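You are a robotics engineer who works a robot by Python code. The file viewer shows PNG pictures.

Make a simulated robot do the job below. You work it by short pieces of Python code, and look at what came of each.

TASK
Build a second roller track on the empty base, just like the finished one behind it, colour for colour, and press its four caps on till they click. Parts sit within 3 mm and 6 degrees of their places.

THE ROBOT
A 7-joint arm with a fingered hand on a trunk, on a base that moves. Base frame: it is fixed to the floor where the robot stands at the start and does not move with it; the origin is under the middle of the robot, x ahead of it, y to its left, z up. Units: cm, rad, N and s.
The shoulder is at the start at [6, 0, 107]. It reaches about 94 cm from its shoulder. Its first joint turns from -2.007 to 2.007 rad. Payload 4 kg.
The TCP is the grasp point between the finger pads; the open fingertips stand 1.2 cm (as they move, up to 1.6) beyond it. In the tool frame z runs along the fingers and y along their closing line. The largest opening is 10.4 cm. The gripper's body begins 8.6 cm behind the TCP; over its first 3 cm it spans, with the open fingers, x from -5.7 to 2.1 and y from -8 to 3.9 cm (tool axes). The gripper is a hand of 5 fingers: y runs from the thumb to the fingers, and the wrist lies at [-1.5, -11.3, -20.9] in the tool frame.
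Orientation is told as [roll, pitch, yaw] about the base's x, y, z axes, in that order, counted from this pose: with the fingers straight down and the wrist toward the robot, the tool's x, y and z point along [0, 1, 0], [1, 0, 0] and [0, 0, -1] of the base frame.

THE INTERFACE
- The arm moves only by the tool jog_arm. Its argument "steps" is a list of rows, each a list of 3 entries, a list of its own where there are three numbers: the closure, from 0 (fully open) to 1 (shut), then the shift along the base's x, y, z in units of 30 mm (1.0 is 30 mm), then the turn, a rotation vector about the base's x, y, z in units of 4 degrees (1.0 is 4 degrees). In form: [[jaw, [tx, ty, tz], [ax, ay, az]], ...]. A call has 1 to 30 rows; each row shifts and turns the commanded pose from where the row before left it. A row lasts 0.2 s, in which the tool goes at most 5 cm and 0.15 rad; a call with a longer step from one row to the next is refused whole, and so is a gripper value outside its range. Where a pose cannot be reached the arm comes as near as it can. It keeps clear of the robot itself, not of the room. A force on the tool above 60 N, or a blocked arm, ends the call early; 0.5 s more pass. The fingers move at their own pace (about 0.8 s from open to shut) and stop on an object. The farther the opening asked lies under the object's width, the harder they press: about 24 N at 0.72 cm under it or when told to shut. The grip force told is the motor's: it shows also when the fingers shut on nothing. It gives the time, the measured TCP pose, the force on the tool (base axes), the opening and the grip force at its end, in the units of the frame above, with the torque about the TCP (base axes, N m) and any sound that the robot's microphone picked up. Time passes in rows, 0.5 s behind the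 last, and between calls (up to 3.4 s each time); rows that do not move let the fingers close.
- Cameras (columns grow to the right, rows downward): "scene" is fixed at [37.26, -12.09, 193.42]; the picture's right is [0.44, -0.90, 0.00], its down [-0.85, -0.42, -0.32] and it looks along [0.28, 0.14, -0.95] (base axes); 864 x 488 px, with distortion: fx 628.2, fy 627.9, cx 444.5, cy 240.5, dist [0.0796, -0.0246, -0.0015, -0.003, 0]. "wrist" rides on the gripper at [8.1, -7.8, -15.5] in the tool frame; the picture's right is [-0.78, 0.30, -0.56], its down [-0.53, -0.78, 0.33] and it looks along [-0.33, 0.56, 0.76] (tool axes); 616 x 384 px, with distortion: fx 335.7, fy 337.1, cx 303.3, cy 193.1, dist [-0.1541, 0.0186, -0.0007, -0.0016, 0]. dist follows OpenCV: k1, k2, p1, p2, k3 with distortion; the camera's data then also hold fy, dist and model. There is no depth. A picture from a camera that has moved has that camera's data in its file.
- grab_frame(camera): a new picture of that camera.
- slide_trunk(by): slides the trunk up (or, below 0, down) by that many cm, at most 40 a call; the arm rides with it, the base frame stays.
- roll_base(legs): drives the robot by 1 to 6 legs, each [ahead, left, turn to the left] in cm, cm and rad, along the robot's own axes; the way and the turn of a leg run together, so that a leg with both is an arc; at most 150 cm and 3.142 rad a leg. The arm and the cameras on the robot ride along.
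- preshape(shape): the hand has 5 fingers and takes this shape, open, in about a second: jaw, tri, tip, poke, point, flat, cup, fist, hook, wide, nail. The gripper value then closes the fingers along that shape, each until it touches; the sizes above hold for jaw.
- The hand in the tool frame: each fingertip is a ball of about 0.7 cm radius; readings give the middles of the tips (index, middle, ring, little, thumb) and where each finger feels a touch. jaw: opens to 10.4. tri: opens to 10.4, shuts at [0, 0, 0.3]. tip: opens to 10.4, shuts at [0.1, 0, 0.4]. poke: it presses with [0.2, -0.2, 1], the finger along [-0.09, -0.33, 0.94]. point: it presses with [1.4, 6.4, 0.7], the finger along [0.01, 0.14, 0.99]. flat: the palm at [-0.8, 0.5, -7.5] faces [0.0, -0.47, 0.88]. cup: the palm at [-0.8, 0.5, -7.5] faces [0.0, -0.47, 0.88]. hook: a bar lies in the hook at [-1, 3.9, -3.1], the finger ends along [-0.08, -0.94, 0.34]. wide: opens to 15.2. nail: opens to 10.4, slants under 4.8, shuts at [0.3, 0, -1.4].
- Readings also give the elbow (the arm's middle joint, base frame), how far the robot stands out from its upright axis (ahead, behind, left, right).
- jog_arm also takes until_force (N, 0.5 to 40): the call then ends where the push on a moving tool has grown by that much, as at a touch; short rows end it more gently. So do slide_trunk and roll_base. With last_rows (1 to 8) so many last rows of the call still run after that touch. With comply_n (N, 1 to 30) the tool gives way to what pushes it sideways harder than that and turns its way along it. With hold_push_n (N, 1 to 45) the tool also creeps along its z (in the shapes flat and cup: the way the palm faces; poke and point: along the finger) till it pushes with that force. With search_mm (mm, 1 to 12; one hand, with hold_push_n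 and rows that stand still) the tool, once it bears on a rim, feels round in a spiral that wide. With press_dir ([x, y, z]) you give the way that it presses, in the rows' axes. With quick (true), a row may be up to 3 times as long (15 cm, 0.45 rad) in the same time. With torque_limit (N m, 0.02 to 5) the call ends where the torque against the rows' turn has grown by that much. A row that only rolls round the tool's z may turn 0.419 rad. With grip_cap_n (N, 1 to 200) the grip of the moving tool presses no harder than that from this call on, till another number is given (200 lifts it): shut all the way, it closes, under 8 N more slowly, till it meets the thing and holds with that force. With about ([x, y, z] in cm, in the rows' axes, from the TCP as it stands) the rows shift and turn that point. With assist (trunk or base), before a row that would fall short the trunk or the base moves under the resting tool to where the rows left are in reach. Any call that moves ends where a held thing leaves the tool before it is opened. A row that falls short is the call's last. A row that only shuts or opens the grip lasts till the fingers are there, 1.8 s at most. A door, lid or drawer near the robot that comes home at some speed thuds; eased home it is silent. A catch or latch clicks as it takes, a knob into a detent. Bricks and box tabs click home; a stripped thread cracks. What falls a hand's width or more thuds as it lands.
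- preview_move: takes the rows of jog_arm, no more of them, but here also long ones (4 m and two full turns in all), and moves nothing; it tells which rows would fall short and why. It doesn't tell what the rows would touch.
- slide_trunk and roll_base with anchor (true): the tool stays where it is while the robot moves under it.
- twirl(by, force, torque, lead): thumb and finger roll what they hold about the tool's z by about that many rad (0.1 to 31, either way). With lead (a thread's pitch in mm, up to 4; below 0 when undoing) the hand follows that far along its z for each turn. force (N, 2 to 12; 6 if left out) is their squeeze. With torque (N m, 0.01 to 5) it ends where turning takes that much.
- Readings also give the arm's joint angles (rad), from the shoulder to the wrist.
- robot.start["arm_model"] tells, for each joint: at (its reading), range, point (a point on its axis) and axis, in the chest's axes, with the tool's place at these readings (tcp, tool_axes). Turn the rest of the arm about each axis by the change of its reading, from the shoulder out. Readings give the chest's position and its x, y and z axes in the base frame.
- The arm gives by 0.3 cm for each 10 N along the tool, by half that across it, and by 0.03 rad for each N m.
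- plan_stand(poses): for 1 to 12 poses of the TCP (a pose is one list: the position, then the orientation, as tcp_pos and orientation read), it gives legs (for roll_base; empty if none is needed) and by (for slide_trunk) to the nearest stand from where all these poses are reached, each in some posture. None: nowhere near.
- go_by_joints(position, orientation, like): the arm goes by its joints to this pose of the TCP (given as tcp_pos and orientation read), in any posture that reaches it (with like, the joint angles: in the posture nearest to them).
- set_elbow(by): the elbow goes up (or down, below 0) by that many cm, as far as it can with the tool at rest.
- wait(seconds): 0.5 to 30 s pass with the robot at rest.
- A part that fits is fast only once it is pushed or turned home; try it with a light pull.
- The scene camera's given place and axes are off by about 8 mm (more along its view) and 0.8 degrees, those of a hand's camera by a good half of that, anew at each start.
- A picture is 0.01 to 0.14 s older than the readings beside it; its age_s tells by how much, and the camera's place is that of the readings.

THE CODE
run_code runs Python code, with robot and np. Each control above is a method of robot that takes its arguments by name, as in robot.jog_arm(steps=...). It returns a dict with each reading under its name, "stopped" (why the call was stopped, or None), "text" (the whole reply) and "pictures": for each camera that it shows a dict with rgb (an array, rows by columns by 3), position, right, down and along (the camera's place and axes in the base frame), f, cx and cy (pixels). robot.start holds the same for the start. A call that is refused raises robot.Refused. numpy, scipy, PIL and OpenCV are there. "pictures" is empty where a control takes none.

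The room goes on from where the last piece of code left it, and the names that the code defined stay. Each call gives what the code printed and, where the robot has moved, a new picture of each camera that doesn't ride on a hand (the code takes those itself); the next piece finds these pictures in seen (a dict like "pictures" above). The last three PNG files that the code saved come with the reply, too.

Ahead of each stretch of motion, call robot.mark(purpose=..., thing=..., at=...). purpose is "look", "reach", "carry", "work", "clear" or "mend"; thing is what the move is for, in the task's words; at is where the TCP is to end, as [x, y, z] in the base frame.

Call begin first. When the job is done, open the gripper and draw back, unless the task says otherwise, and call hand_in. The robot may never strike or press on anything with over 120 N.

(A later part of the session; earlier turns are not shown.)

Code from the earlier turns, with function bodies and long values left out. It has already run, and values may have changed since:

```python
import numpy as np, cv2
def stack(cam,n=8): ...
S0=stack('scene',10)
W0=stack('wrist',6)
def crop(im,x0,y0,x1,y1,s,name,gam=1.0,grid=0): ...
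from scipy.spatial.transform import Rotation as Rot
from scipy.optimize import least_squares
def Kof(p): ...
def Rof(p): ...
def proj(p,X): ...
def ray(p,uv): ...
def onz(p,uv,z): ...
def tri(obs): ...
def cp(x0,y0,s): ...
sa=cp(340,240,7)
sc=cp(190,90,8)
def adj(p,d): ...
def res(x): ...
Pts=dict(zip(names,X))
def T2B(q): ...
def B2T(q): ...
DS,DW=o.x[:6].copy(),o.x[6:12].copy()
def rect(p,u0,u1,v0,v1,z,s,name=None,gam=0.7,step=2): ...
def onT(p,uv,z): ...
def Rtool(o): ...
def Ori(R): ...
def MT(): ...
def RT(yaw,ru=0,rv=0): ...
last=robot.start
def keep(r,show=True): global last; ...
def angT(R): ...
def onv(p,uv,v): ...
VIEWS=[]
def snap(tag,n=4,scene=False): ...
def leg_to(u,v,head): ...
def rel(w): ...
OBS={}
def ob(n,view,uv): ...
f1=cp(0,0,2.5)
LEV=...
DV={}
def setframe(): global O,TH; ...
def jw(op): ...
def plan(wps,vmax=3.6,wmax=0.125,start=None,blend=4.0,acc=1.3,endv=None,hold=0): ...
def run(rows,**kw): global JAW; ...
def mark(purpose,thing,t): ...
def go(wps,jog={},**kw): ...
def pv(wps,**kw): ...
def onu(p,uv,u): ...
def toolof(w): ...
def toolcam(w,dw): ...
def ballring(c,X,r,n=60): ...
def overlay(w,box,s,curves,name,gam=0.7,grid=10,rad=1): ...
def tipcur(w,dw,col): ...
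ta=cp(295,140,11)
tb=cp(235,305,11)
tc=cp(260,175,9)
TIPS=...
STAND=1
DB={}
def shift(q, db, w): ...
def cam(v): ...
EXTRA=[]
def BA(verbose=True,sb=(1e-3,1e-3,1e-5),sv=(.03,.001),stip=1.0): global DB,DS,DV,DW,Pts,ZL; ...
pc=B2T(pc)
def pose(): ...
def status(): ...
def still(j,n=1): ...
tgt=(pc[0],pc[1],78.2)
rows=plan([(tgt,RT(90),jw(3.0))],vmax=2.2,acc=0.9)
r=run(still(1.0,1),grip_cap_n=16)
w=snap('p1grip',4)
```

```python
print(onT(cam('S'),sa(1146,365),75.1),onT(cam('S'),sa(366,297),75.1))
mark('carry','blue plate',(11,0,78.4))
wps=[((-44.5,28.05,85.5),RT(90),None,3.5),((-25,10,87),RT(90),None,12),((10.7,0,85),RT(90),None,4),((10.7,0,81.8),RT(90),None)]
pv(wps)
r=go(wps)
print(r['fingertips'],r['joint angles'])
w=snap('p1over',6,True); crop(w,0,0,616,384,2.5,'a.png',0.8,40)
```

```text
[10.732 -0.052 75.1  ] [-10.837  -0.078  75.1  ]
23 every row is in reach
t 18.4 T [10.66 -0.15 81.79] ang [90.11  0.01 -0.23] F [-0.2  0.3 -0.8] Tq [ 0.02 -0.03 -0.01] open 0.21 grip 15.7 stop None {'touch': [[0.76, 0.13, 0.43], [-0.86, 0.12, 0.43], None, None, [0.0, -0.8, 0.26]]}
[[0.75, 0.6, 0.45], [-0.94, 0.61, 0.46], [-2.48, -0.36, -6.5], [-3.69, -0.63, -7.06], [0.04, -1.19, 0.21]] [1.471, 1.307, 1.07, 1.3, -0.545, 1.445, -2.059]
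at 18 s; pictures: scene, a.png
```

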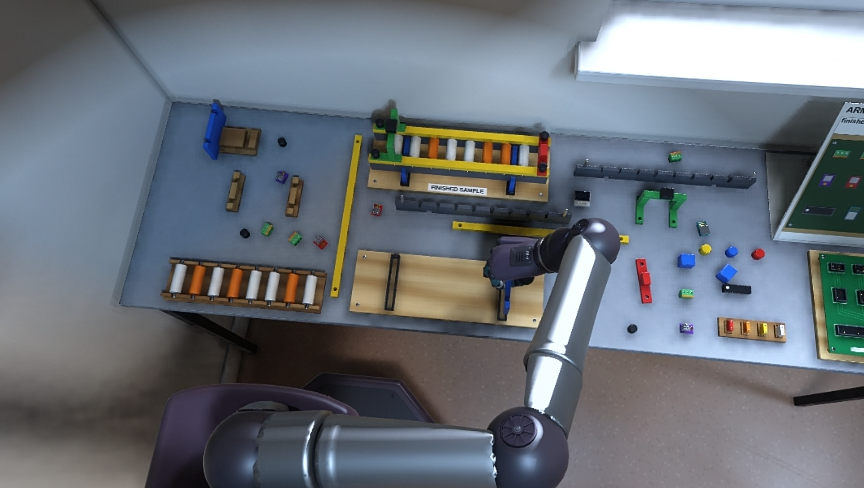

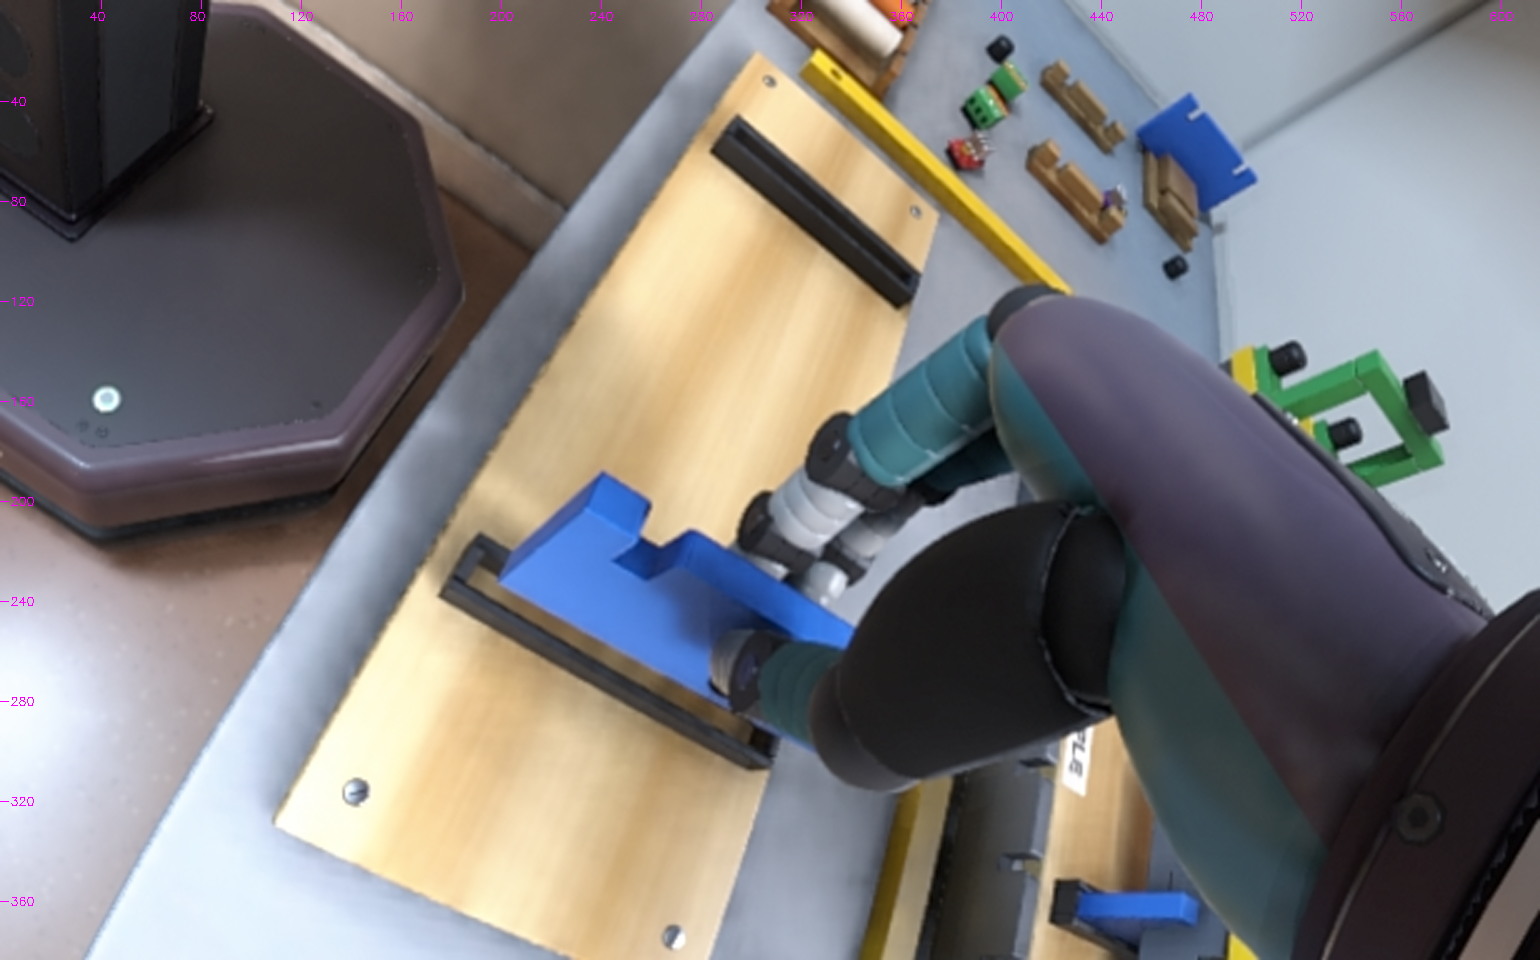

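```python
print([ (i,w['tag']) for i,w in enumerate(VIEWS)])
W5=VIEWS[5]
crop(W5,165,180,345,320,8,'a.png',0.7,10); crop(W5,275,5,510,135,6,'b.png',0.7,10); crop(W5,100,295,300,384,7,'c.png',1.0,10)
```

```text
[(0, 'start'), (1, 'A0'), (2, 'p1above'), (3, 'p1pre'), (4, 'p1grip'), (5, 'p1over')]
at 18 s; pictures: a.png, b.png, c.png
```

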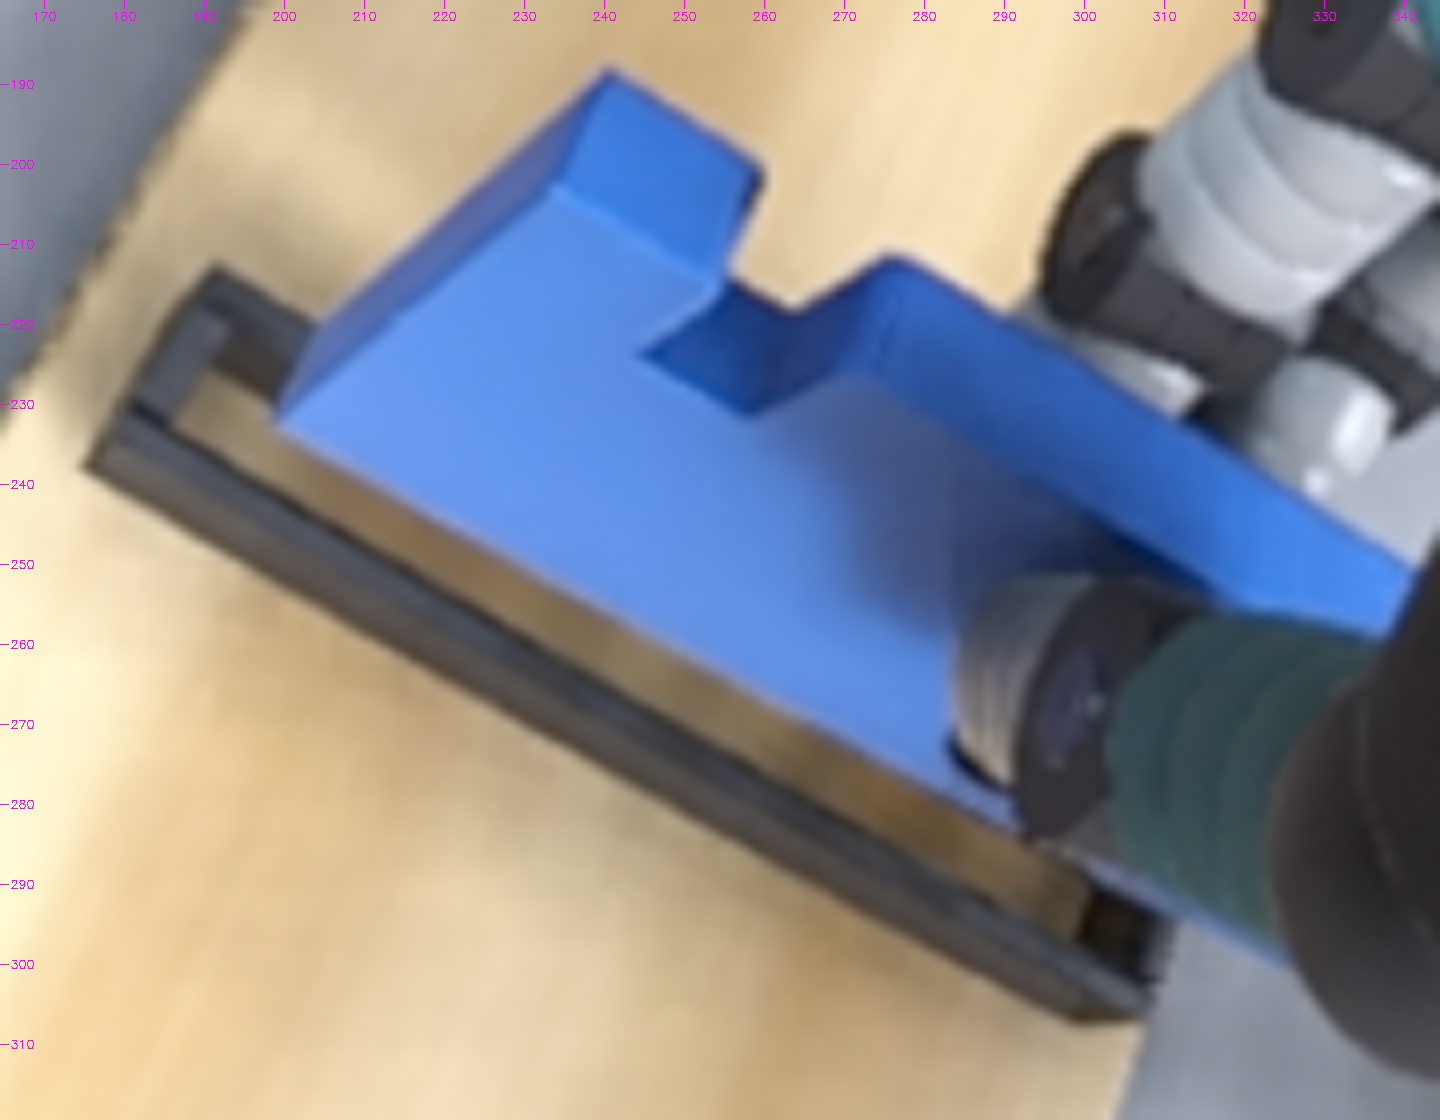

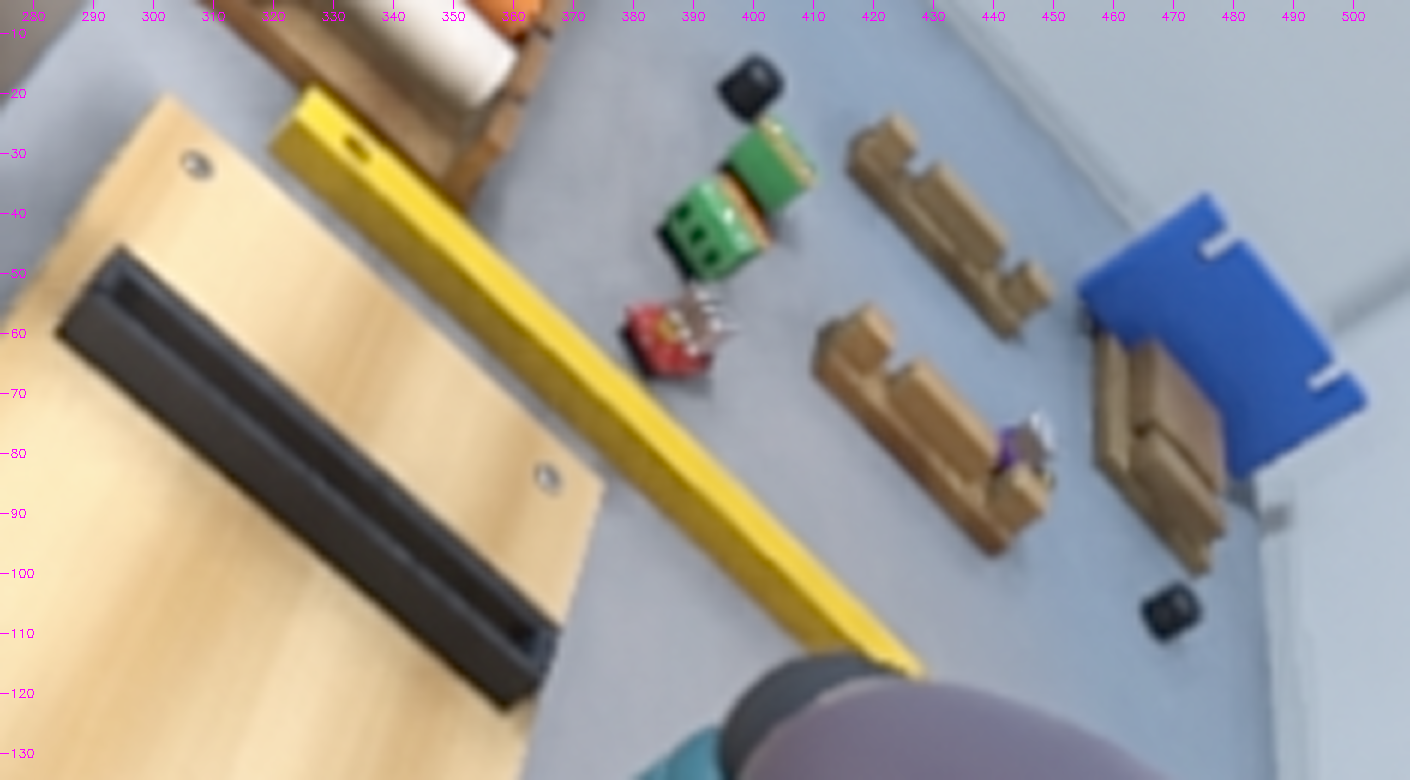

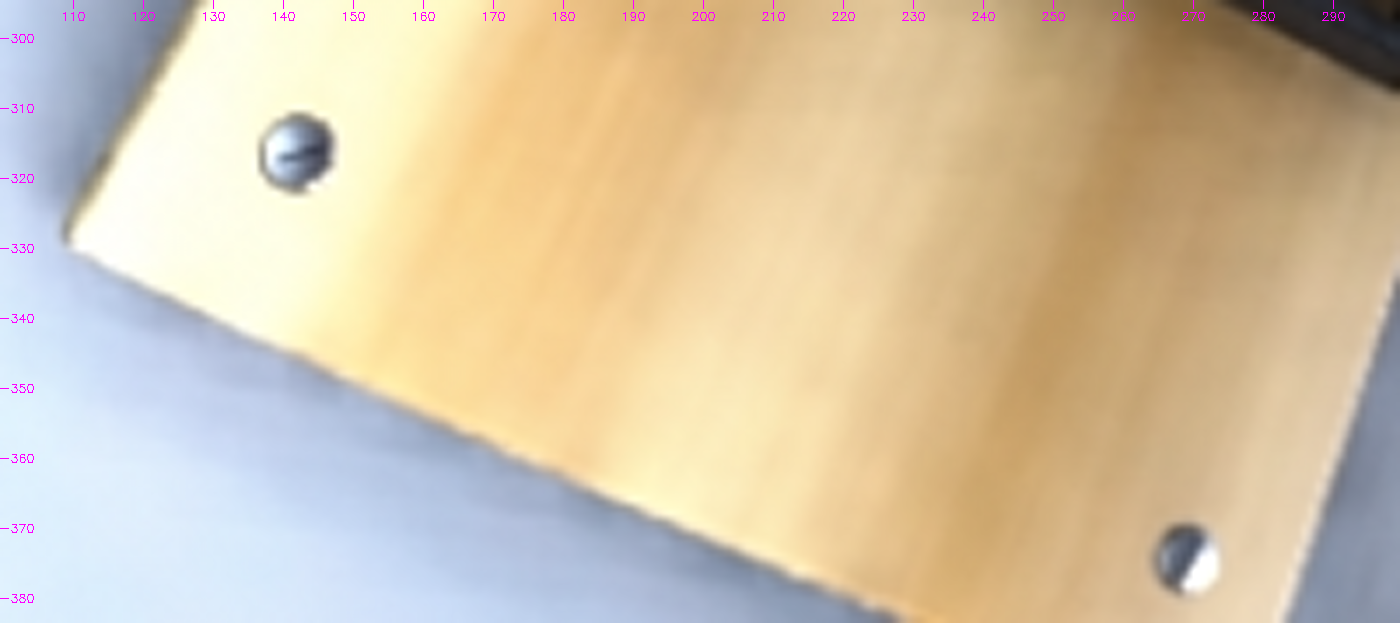

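```python
def snap(tag,n=4,scene=False):
    w=stack('wrist',n); w['tag']=tag; w['read']={k:v for k,v in last.items() if k!='pictures'}; w['stand']=STAND; VIEWS.append(w)
    if scene: w['scene']=stack('scene',3)
    print('view',len(VIEWS)-1); return w
for w in VIEWS[3:]: w['stand']=1
a5=cp(165,180,8); b5=cp(275,5,6); c5=cp(100,295,7)
for n,uv in {'scNL':b5(198,166),'scFL':b5(548,477),'cNL':b5(168,92),'cFL':b5(607,486),'scNR':c5(297,153),'scFR':c5(1187,559),'cNR':c5(66,246),'p2TNR':b5(1213,193),'p2TFR':b5(1370,402),'p2BNR':b5(1079,291),'holeY2N':b5(358,149),'capFL':f1(1354,430),'capNL':f1(1296,356),'cap1':b5(1183,599)}.items(): ob(n,5,uv)
ob('holeY2N','S',cp(140,85,5)(975,1020)); LEV['zy'][0].append('holeY2N'); LEV['zp'][0].append('p2TFR'); ob('p2TFR','S',sc(214,106))
del OBS['p2BFR'][1]; del OBS['rail2BL']; LEV['zt'][0].remove('rail2BL'); LEV['zt'][0].remove('rackNR')
BA(); setframe()
for n in OBS: print(n,B2T(Pts[n]).round(2),end='; ')
```

```text
cost 42.6 n 129
DS [ 0.387  0.077  0.434 -1.912  4.055 -9.861]
DW [-0.329  0.565  0.232  2.339 -4.453  4.961] [0.039 0.041 0.067 1.469 1.417 1.055]
{'zb': 74.12, 'zs': 74.19, 'zt': 72.95, 'zy': 74.11, 'zcap': 84.27, 'zpin': 79.4, 'zp': 79.32, 'zpb': 73.98, 'zr': 77.38} 0.07
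DB {0: array([-0.,  0., -0.]), 1: array([ 0., -0.,  0.])}
0 [-0.011  0.022 -0.013  0.804  0.166  0.199]
1 [ 0.006 -0.01  -0.002 -0.565 -0.184 -0.029]
2 [-0.018  0.003  0.001 -0.36   0.658  0.286]
5 [ 0.025  0.016  0.002  0.936 -1.128 -0.666]
tips [[0.3, -0.4], [-0.8, 0.4], [-0.9, -1.2], [-1.6, -0.5], [1.5, -1.5], [0.0, 0.2], [1.0, -0.7], [-0.3, 1.7]]
big 5 p2TNR [-0.345  1.295]
TH 20.32012176697425 [64.51   0.812  0.   ]
scFL [-17.04   4.78  74.19]; scNL [-17.05  -4.83  74.19]; scFR [17.    4.81 74.19]; scNR [16.99 -4.83 74.19]; cFL [-18.49   6.21  74.11]; cFR [18.55  6.2  74.12]; cNR [18.51 -6.18 74.12]; cNL [-18.47  -6.16  74.11]; holeY [ 1.18 13.26 74.11]; s_scNR [16.99 21.25 74.19]; s_scNL [-17.05  21.18  74.19]; pinL [-10.52  16.29  79.4 ]; pinR [21.48 16.3  79.4 ]; pin2L [25.21 27.17 79.4 ]; capNR [15.96 22.7  84.26]; capFR [16.01 29.52 84.27]; railBL [-12.02  15.84  72.95]; railBR [23.03 15.91 72.95]; s_railBR [17.48 22.36 77.37]; holeY2F [-21.82  29.88  74.11]; s_cNL [-18.45  19.8   74.11]; capNL [-16.16  22.81  84.26]; capFL [-16.14  29.35  84.27]; s_railBL [-17.53  22.37  77.38]; p1BNR [-44.04  22.93  73.98]; p1BFR [-44.01  32.86  73.98]; p1TNR [-44.02  22.97  79.32]; p1TNL [-44.96  22.96  79.32]; p1TFR [-44.08  32.9   79.32]; p1TFL [-44.94  32.87  79.32]; cap1 [-37.59  28.38  74.22]; p2BFR [-50.04  33.06  73.98]; rackNR [-42.38  24.8   73.5 ]; p2BNR [-50.01  22.95  73.98]; p2TNL [-50.98  22.95  79.32]; p2TNR [-49.97  22.96  79.33]; n1aL [-44.95  24.13  79.32]; n1bL [-44.95  25.06  79.32]; n1bR [-44.03  25.07  79.32]; gold [-35.95  21.05  74.5 ]; blkFL [-49.71  29.84  75.22]; blkRNR [-42.46  25.91  74.8 ]; combFL [-33.63  19.02  75.  ]; combFR2 [-33.65  20.21  75.07]; p2TFR [-50.14  32.96  79.32]; holeY2N [-21.85  -2.13  74.11];
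at 18 s; pictures: none, as the robot has not moved
```

```python
from scipy.ndimage import map_coordinates
def box(x0,x1,y0,y1,z0,z1): return [x0,y0,z0,x1,y1,z1]
def part(name,t,R=None,boxes=(),cyls=(),fit=True,frame='T'):
    R=np.eye(3) if R is None else R
    if frame=='T': t=T2B(t); R=MT().T@R
    return dict(name=name,t=np.array(t,float),R=R,B=np.array(boxes,float).reshape(-1,6),C=np.array(cyls,float).reshape(-1,7),fit=fit)
def rv(d): return Rot.from_rotvec(np.radians(d)).as_matrix()
def inside(pt,X):
    m=np.zeros(len(X),bool)
    for b in pt['B']: m|=((X>b[:3])&(X<b[3:])).all(1)
    return m
def occluded(parts,X,c,eps=0.04):
    m=np.zeros(len(X),bool); D=c-X; L=np.linalg.norm(D,axis=1); D=D/L[:,None]
    for pt in parts:
        x=(X-pt['t'])@pt['R']; d=D@pt['R']; d=np.where(abs(d)<1e-9,1e-9,d)
        for b in pt['B']:
            t0=(b[:3]+0.008-x)/d; t1=(b[3:]-0.008-x)/d; lo=np.minimum(t0,t1).max(1); hi=np.maximum(t0,t1).min(1)
            m|=(hi>lo)&(hi>eps)&(lo<L)
        for cy in pt['C']:
            a=cy[3:6]-cy[:3]; h=np.linalg.norm(a); a=a/h; r=cy[6]-0.012; w=x-cy[:3]; wa=w@a; da=d@a; da=np.where(abs(da)<1e-9,1e-9,da)
            wp=w-np.outer(wa,a); dp=d-np.outer(da,a); A=(dp*dp).sum(1)+1e-12; Bq=(wp*dp).sum(1); Cq=(wp*wp).sum(1)-r*r; di=Bq*Bq-A*Cq; s=np.sqrt(np.maximum(di,0))
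            t0=(0.008-wa)/da; t1=(h-0.008-wa)/da
            lo=np.maximum((-Bq-s)/A,np.minimum(t0,t1)); hi=np.minimum((-Bq+s)/A,np.maximum(t0,t1)); m|=(di>0)&(hi>lo)&(hi>eps)
    return m
def samples(pt,c,step):
    I=[];F=[];A=[]
    for i,b in enumerate(pt['B']):
        for ax in range(3):
            L=b[3+ax]-b[ax]; n=max(1,int(L/step)); ts=(np.arange(n)+.5)/n; o=[k for k in range(3) if k!=ax]
            for f0 in(0,1):
                for f1 in(0,1):
                    f=np.zeros((n,3)); f[:,ax]=ts; f[:,o[0]]=f0; f[:,o[1]]=f1; X=b[:3]+f*(b[3:]-b[:3]); cnt=np.zeros(n,int)
                    for s0 in(-1,1):
                        for s1 in(-1,1):
                            e=np.zeros(3); e[o[0]]=s0*.004; e[o[1]]=s1*.004; cnt+=inside(pt,X+e)
                    k=(cnt==1)|(cnt==3); I+=[i]*k.sum(); F+=list(f[k]); A+=[ax]*k.sum()
    CI=[]
    for i,cy in enumerate(pt['C']):
        h=np.linalg.norm(cy[3:6]-cy[:3]); n=max(1,int(h/step)); m=max(10,int(2*np.pi*cy[6]/step*1.3))
        if h>0.05:
            for s in(-1,1): CI+=[(i,(j+.5)/n,0,s) for j in range(n)]
        for e in((0,1) if h>0.05 else (1,)): CI+=[(i,e,2*np.pi*j/m,0) for j in range(m)]
    return dict(I=np.array(I,int),F=np.array(F).reshape(-1,3),A=np.array(A,int),CI=np.array(CI).reshape(-1,4))
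def evalS(pt,S,c):
    b=pt['B'][S['I']]; X=b[:,:3]+S['F']*(b[:,3:]-b[:,:3]); D=np.eye(3)[S['A']]
    if len(S['CI']):
        ci=S['CI']; cy=pt['C'][ci[:,0].astype(int)]; a=cy[:,3:6]-cy[:,:3]; Pc=cy[:,:3]+a*ci[:,1:2]; a=a/np.linalg.norm(a,axis=1)[:,None]
        cl=(c-pt['t'])@pt['R']; w=cl-Pc; w-=a*(w*a).sum(1)[:,None]; L=np.linalg.norm(w,axis=1); e1=w/L[:,None]; e2=np.cross(a,e1)
        th=np.where(ci[:,3]==0,ci[:,2],ci[:,3]*np.arccos(np.clip(cy[:,6]/L,0,1)))[:,None]
        X=np.r_[X,Pc+cy[:,6:7]*(np.cos(th)*e1+np.sin(th)*e2)]; D=np.r_[D,np.where(ci[:,3:4]==0,-np.sin(th)*e1+np.cos(th)*e2,a)]
    return X@pt['R'].T+pt['t'],D@pt['R'].T
def subS(S,k):
    n=len(S['I']); return dict(I=S['I'][k[:n]],F=S['F'][k[:n]],A=S['A'][k[:n]],CI=S['CI'][k[n:]])
def handmask(w):
    m=np.zeros((384,616),np.uint8)
    cv2.fillPoly(m,[np.array([(393,125),(410,110),(450,117),(520,162),(600,243),(616,232),(616,384),(510,384),(445,292),(380,328),(350,337),(320,312),(322,270),(345,232),(378,205),(392,195)])],1)
    t=proj(toolcam(w,DW),np.array(w['read']['fingertips'])); P=lambda a:(int(a[0]),int(a[1]))
    for i in range(4):
        if w['read']['fingertips'][i][2]<-3.5: continue
        a=t[i]; b=a+(10,-22); c=a+(38,-51)
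        for p,q,r in((a,b,13),(b,c,15),(c,np.array([410,140+25*i]),20)): cv2.line(m,P(p),P(q),1,2*r)
    cv2.circle(m,P(t[4]),15,1,-1); cv2.line(m,P(t[4]+(10,7)),P(t[4]+(45,12)),1,46)
    return m
def match(c,parts,mask,search,thr,step_px=3.0,sep=2.0):
    img=c['rgb'].astype(np.float32); H,W=img.shape[:2]; out=[]; allv=[]
    for j,pt in enumerate(parts):
        if not pt['fit']: continue
        S=samples(pt,c['position'],max(0.12,step_px*np.linalg.norm(pt['t']-c['position'])/c['f'])); X,D=evalS(pt,S,c['position'])
        if not len(X): continue
        cc=(X-c['position'])@Rof(c).T; uv=proj(c,X)
        k=(cc[:,2]>3)&(np.hypot(cc[:,0],cc[:,1])<1.5*cc[:,2])&(uv[:,0]>3)&(uv[:,0]<W-4)&(uv[:,1]>3)&(uv[:,1]<H-4)&~occluded(parts,X,c['position'])
        if mask is not None: k&=mask[uv[:,1].clip(0,H-1).astype(int),uv[:,0].clip(0,W-1).astype(int)]==0
        if not k.any(): continue
        tg=proj(c,X+0.02*D)-uv; tg/=np.linalg.norm(tg,axis=1)[:,None]+1e-12; allv.append((j,subS(S,k),uv[k],tg[k]))
    if not allv: return [],np.zeros((0,2))
    U=np.concatenate([a[2] for a in allv]); TG=np.concatenate([a[3] for a in allv])
    for j,S,uv,tg in allv:
        n=np.c_[-tg[:,1],tg[:,0]]; dd=U[None]-uv[:,None]; dn=abs((dd*n[:,None]).sum(2)); dt=abs((dd*tg[:,None]).sum(2))
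        clash=((dn>0.7)&(dn<sep)&(dt<step_px*0.6)&(abs(tg@TG.T)>0.8)).any(1)
        s=np.arange(-search-1.5,search+1.51,0.25); prof=0
        for o in(-1,0,1):
            q=uv[:,None]+s[None,:,None]*n[:,None]+o*0.8*tg[:,None]
            prof=prof+np.stack([map_coordinates(img[...,ch],[q[...,1],q[...,0]],order=1,mode='nearest') for ch in range(3)],-1)/3
        g=np.linalg.norm(prof[:,4:]-prof[:,:-4],axis=2); sg=s[2:-2]
        g=(g[:,2:]+2*g[:,1:-1]+g[:,:-2])/4; sg=sg[1:-1]
        pk=np.zeros_like(g,bool); pk[:,1:-1]=(g[:,1:-1]>=g[:,2:])&(g[:,1:-1]>g[:,:-2])
        sc=np.where(pk&(g>thr)&(abs(sg)<=search),np.sqrt(g)*np.exp(-sg**2/(2*(search*0.7)**2)),0); i=sc.argmax(1).clip(1,len(sg)-2); r=np.arange(len(i))
        ok=(sc.max(1)>0)&~clash; den=g[r,i-1]-2*g[r,i]+g[r,i+1]; off=sg[i]+0.25*np.where(den<0,0.5*(g[r,i-1]-g[r,i+1])/np.minimum(den,-1e-6),0)
        if ok.any(): out.append((j,subS(S,ok),(uv+off[:,None]*n)[ok],n[ok],np.minimum(1,g[r,i]/(3*thr))[ok]))
    return out,U
def efit(x0,sig,build,sched=(4,2.5,1.5,1.5),thr=7,extra=None,quiet=False,wpx=0.7):
    """x0,sig: dicts. build(x)-> list of (camera, parts, mask[,weight])"""
    keys=[k for k in x0 if np.any(np.array(sig.get(k,0))>0)]; sh=[np.size(x0[k]) for k in keys]
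    v0=np.concatenate([np.ravel(x0[k]) for k in keys]).astype(float); sv=np.concatenate([np.broadcast_to(sig[k],(n,)) for k,n in zip(keys,sh)]).astype(float)
    def un(z):
        v=v0+z*sv; x=dict(x0); i=0
        for k,n in zip(keys,sh): x[k]=v[i:i+n] if np.ndim(x0[k]) else float(v[i]); i+=n
        return x
    z=np.zeros(len(v0))
    for s in sched:
        V=build(un(z)); Ms=[match(v[0],v[1],v[2],s,thr)[0] for v in V]
        def res(z,sepa=False):
            x=un(z); r=[]
            for v,M in zip(build(x),Ms):
                c,parts=v[0],v[1]; wv=v[3] if len(v)>3 else 1
                r.append(np.concatenate([((proj(c,evalS(parts[j],S,c['position'])[0])-t)*n).sum(1)*(1 if sepa else w*wv/wpx) for j,S,t,n,w in M]+[np.zeros(0)]))
            if sepa: return r
            e=np.concatenate(r); k=max(0.5,s/3)/wpx; e=np.sign(e)*k*np.sqrt(np.log1p((e/k)**2))
            return np.concatenate([e,z]+([extra(x)] if extra else []))
        o=least_squares(res,z,method='lm',max_nfev=8*(len(z)+1),diff_step=None,xtol=1e-4,ftol=1e-4); z=o.x
    x=un(z); sd=np.sqrt(np.diag(np.linalg.inv(o.jac.T@o.jac)))*sv; i=0
    if not quiet:
        print('edges',[(len(e),round(float(np.median(abs(e)))*1.48,2) if len(e) else 0) for e in res(z,True)])
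        for k,n in zip(keys,sh):
            if not k.startswith('_'): print('  ',k,np.round(x[k],3),'+-',sd[i:i+n].round(3))
            i+=n
    return x
def show(c,parts,box_,s,name,mask=None,gam=0.75):
    M,U=match(c,parts,mask,1.5,7,step_px=2.0)
    return overlay(c,box_,s,[(U,(255,0,0))],name,gam,20)
def plateB(x):
    t,L,H,nv,nw,nd=[x[k] for k in('pt','pL','pH','nv','nw','nd')]
    return [box(-t/2,t/2,-L/2,L/2,0,H-nd),box(-t/2,t/2,-L/2,-nv-nw/2,H-nd,H),box(-t/2,t/2,-nv+nw/2,nv-nw/2,H-nd,H),box(-t/2,t/2,nv+nw/2,L/2,H-nd,H)]
def baseP(x,v=0,name='base'):
    a,b=x['bL']/2,x['bW']/2; R=rv([0,0,x['byaw']]); t=np.array([x['bu'],x['bv'],x['zb']])+R@[0,v,0]
    P=[part(name,t,R,[box(-a,a,-b,b,-x['bT'],0)],[(i*(a-x['sci']),j*(b-x['scj']),0.03,i*(a-x['sci']),j*(b-x['scj']),0.06,x['scr']) for i in(-1,1) for j in(-1,1)])]
    for s in(-1,1):
        u=s*x['su']; i,j,w,h=x['si']/2,x['sj']/2,x['sw'],x['sh']
        P.append(part(name+'sock',t,R,[box(u-i-w,u-i,-j-w,j+w,0,h),box(u+i,u+i+w,-j-w,j+w,0,h),box(u-i,u+i,-j-w,-j,0,h),box(u-i,u+i,j,j+w,0,h)]))
    return P
G=dict(bL=37.,bW=12.4,bT=1.2,bu=0.,bv=0.,zb=74.12,byaw=0.,sci=1.5,scj=1.4,scr=0.35,su=10.8,si=1.15,sj=10.2,sw=0.3,sh=1.0,pt=1.0,pL=10.,pH=5.35,nv=3.35,nw=0.95,nd=1.2)
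W5m=handmask(W5)
P=baseP(G)+[part('plate',(10.7,-0.2,77.55),rv([0,3,0]),plateB(G))]
show(cam(5),P,(100,10,400,384),4,'a.png',W5m); show(cam(0),baseP(G),(0,70,330,250),5,'b.png',handmask(W0))
```

```text
at 18 s; pictures: a.png, b.png
```

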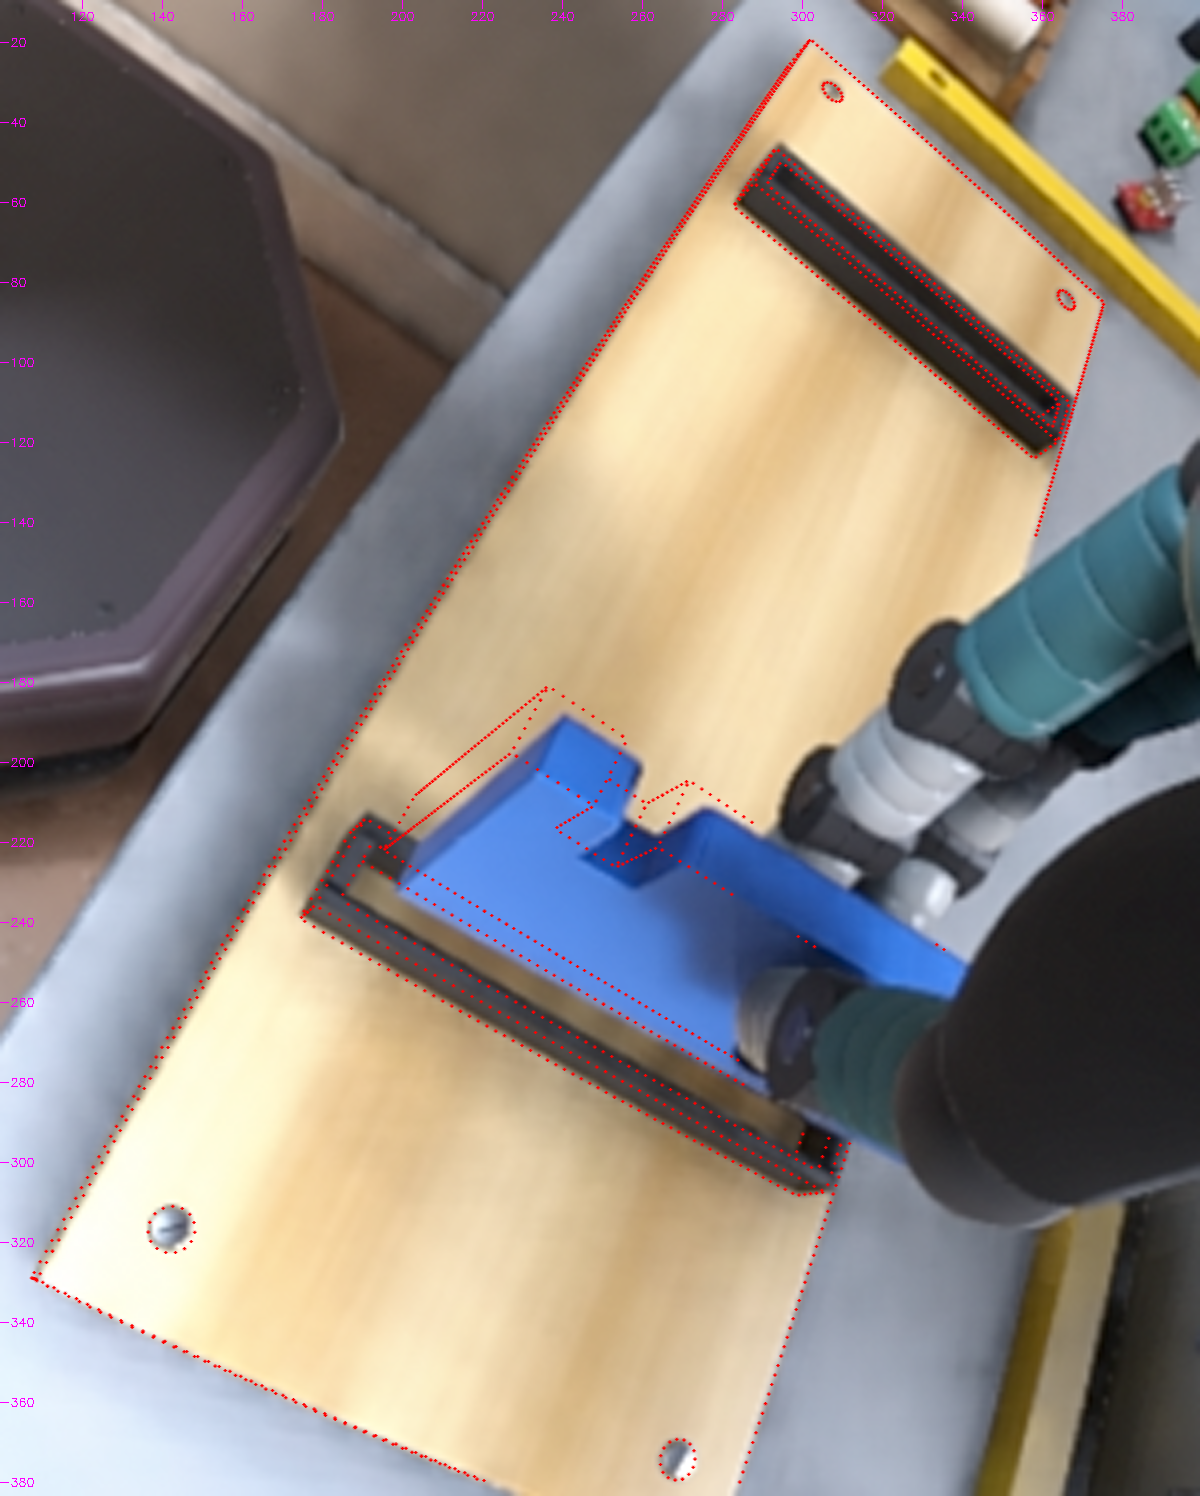

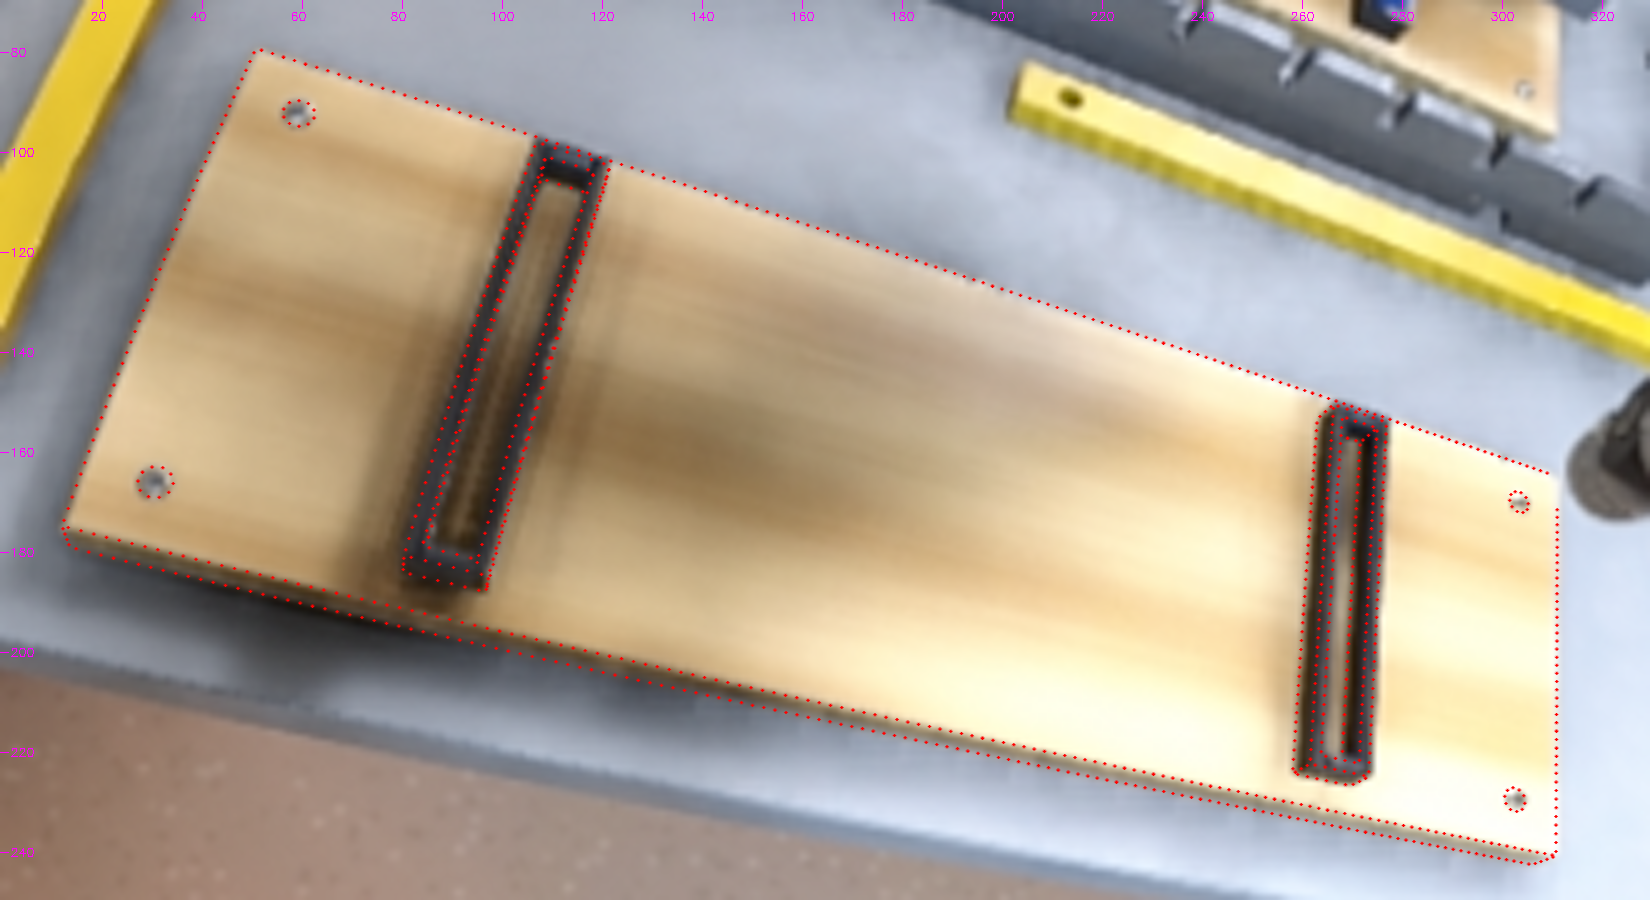

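```python
def pnp(c,Xl,uv,x0,sig):
    f=lambda z: np.r_[((proj(c,T2B(np.array(Xl)@rv(z[3:]).T+z[:3]))-np.array(uv))/0.5).ravel(),(z-x0)/sig]
    o=least_squares(f,np.array(x0,float)); print('pnp',o.x,o.fun[:-6].std()*0.5); return o.x
H=5.35
hp=pnp(cam(5),[(0.5,-5,0),(0.5,-5,H),(-0.5,-5,H),(-0.5,-3.83,H),(-0.5,-2.88,H),(0.5,-3.83,H-1.2),(0.5,-2.88,H-1.2)],[a5(272,420),a5(553,187),a5(609,64),a5(770,168),a5(893,248),a5(636,354),a5(752,420)],np.array([10.9,-0.1,77.55,0,2,0]),np.array([1,.3,.3,3,6,6]))
MASK={}
def mk(v):
    if v not in MASK: MASK[v]=handmask(VIEWS[v])
    return MASK[v]
def camx(v,x):
    w=VIEWS[v]; return shift(adj(adj(w,x.get('DW',DW)),x.get('_dv%d'%v,DV.get(v,np.zeros(6)))),x.get('DB%d'%w['stand'],DB.get(w['stand'],np.zeros(3))),w)
S0m=np.zeros((488,864),np.uint8); cv2.fillPoly(S0m,[np.array([(430,330),(444,302),(470,293),(498,312),(495,345),(430,400)])],1)
def tipres(x):
    tX=np.array([VIEWS[v]['read']['fingertips'][i] for v,i,_ in TIPS]); tU=np.array([t[2] for t in TIPS])
    return ((proj(toolcam(VIEWS[0],x['DW']),tX)-tU)/0.7).ravel()
x0=dict(G,DW=DW.copy(),DS=DS.copy(),hp=hp,p1=np.array([-44.5,27.93,73.98,0,0,0]),p2=np.array([-50.5,27.95,73.98,0,0,0]),**{'_dv%d'%v:np.zeros(6) for v in(0,1,2,3,5)})
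sig={k:0.15 for k in G}; sig.update(byaw=0.5,DW=[.3,.3,.3,.007,.007,.007],DS=[.5,.5,.8,.009,.009,.009],hp=[.5,.5,.5,3,3,3],p1=[.4,.4,.5,.5,1,1],p2=[.4,.4,.5,.5,1,1],**{'_dv%d'%v:[.02,.02,.02,.0007,.0007,.0007] for v in(0,1,2,3,5)})
def PL(x,k,fit=True): return part('plate',x[k][:3],rv(x[k][3:]),plateB(x),fit=fit)
def build(x):
    B=baseP(x); rack=part('rack',(0,0,0),None,[box(-49.9,-45.1,25.9,30,73.5,75.2),box(-43.9,-42.4,25.9,30,73.5,75.1)],fit=False); p=[PL(x,'p1'),PL(x,'p2'),rack]
    return [(adj(S0,x['DS']),B+p,S0m),(camx(0,x),B,mk(0)),(camx(1,x),B+p,mk(1)),(camx(2,x),p,mk(2)),(camx(3,x),p,mk(3)),(camx(5,x),B+[PL(x,'hp')]+p[1:],mk(5))]
import time; t0=time.time()
x1=efit(x0,sig,build,sched=(3,2,1.5),extra=tipres); print(time.time()-t0, tipres(x1).round(1)*0.7)
V=build(x1); show(V[5][0],V[5][1],(165,180,345,320),8,'a.png',mk(5)); show(V[4][0],V[4][1],(190,90,400,320),5,'b.png',mk(3))
for v in(0,1,2,3,5): print(x1['_dv%d'%v]*[1,1,1,1000,1000,1000])
```

```text
pnp [11.064  0.282 77.42   0.765 -0.976  0.225] 0.46126859577344637
edges [(330, 0.26), (650, 0.32), (178, 0.2), (280, 0.19), (278, 0.19), (614, 0.29)]
   bL 36.957 +- [0.031]
   bW 12.333 +- [0.015]
   bT 1.128 +- [0.039]
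   bu -0.031 +- [0.021]
   bv -0.017 +- [0.024]
   zb 74.167 +- [0.04]
   byaw -0.055 +- [0.042]
   sci 1.479 +- [0.015]
   scj 1.328 +- [0.015]
   scr 0.325 +- [0.01]
   su 10.804 +- [0.009]
   si 1.03 +- [0.017]
   sj 10.145 +- [0.026]
   sw 0.348 +- [0.01]
   sh 1.176 +- [0.022]
   pt 0.915 +- [0.008]
   pL 9.984 +- [0.031]
   pH 5.421 +- [0.044]
   nv 3.315 +- [0.013]
   nw 0.906 +- [0.012]
   nd 1.357 +- [0.023]
   DW [-0.341  0.56   0.262  0.003 -0.005  0.004] +- [0.026 0.026 0.039 0.001 0.001 0.001]
   DS [ 0.532  0.151  0.461 -0.003  0.005 -0.011] +- [0.323 0.374 0.125 0.003 0.003 0.001]
   hp [11.013  0.252 77.371  0.648 -1.59   1.517] +- [0.055 0.041 0.132 0.248 0.321 0.226]
   p1 [-44.514  28.018  73.792  -0.047   0.006  -0.053] +- [0.041 0.036 0.088 0.171 0.208 0.121]
   p2 [-50.521  28.035  73.792   0.019  -0.131  -0.129] +- [0.051 0.035 0.076 0.172 0.32  0.169]
19.565272569656372 [ 0.28 -0.42 -0.77  0.35 -0.91 -1.26 -1.54 -0.63  1.68 -1.19  0.07  0.14  1.05 -0.7  -0.28  1.89]
[-0.012  0.008 -0.005  0.465  1.132  0.256]
[ 0.005 -0.001 -0.004 -0.02  -0.072 -0.205]
[ 0.011  0.025  0.007  0.677 -0.303  0.389]
[-0.022 -0.028 -0.006 -0.62   0.469 -0.235]
[ 0.015  0.015 -0.002  0.102 -1.426 -0.612]
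at 18 s; pictures: a.png, b.png
```

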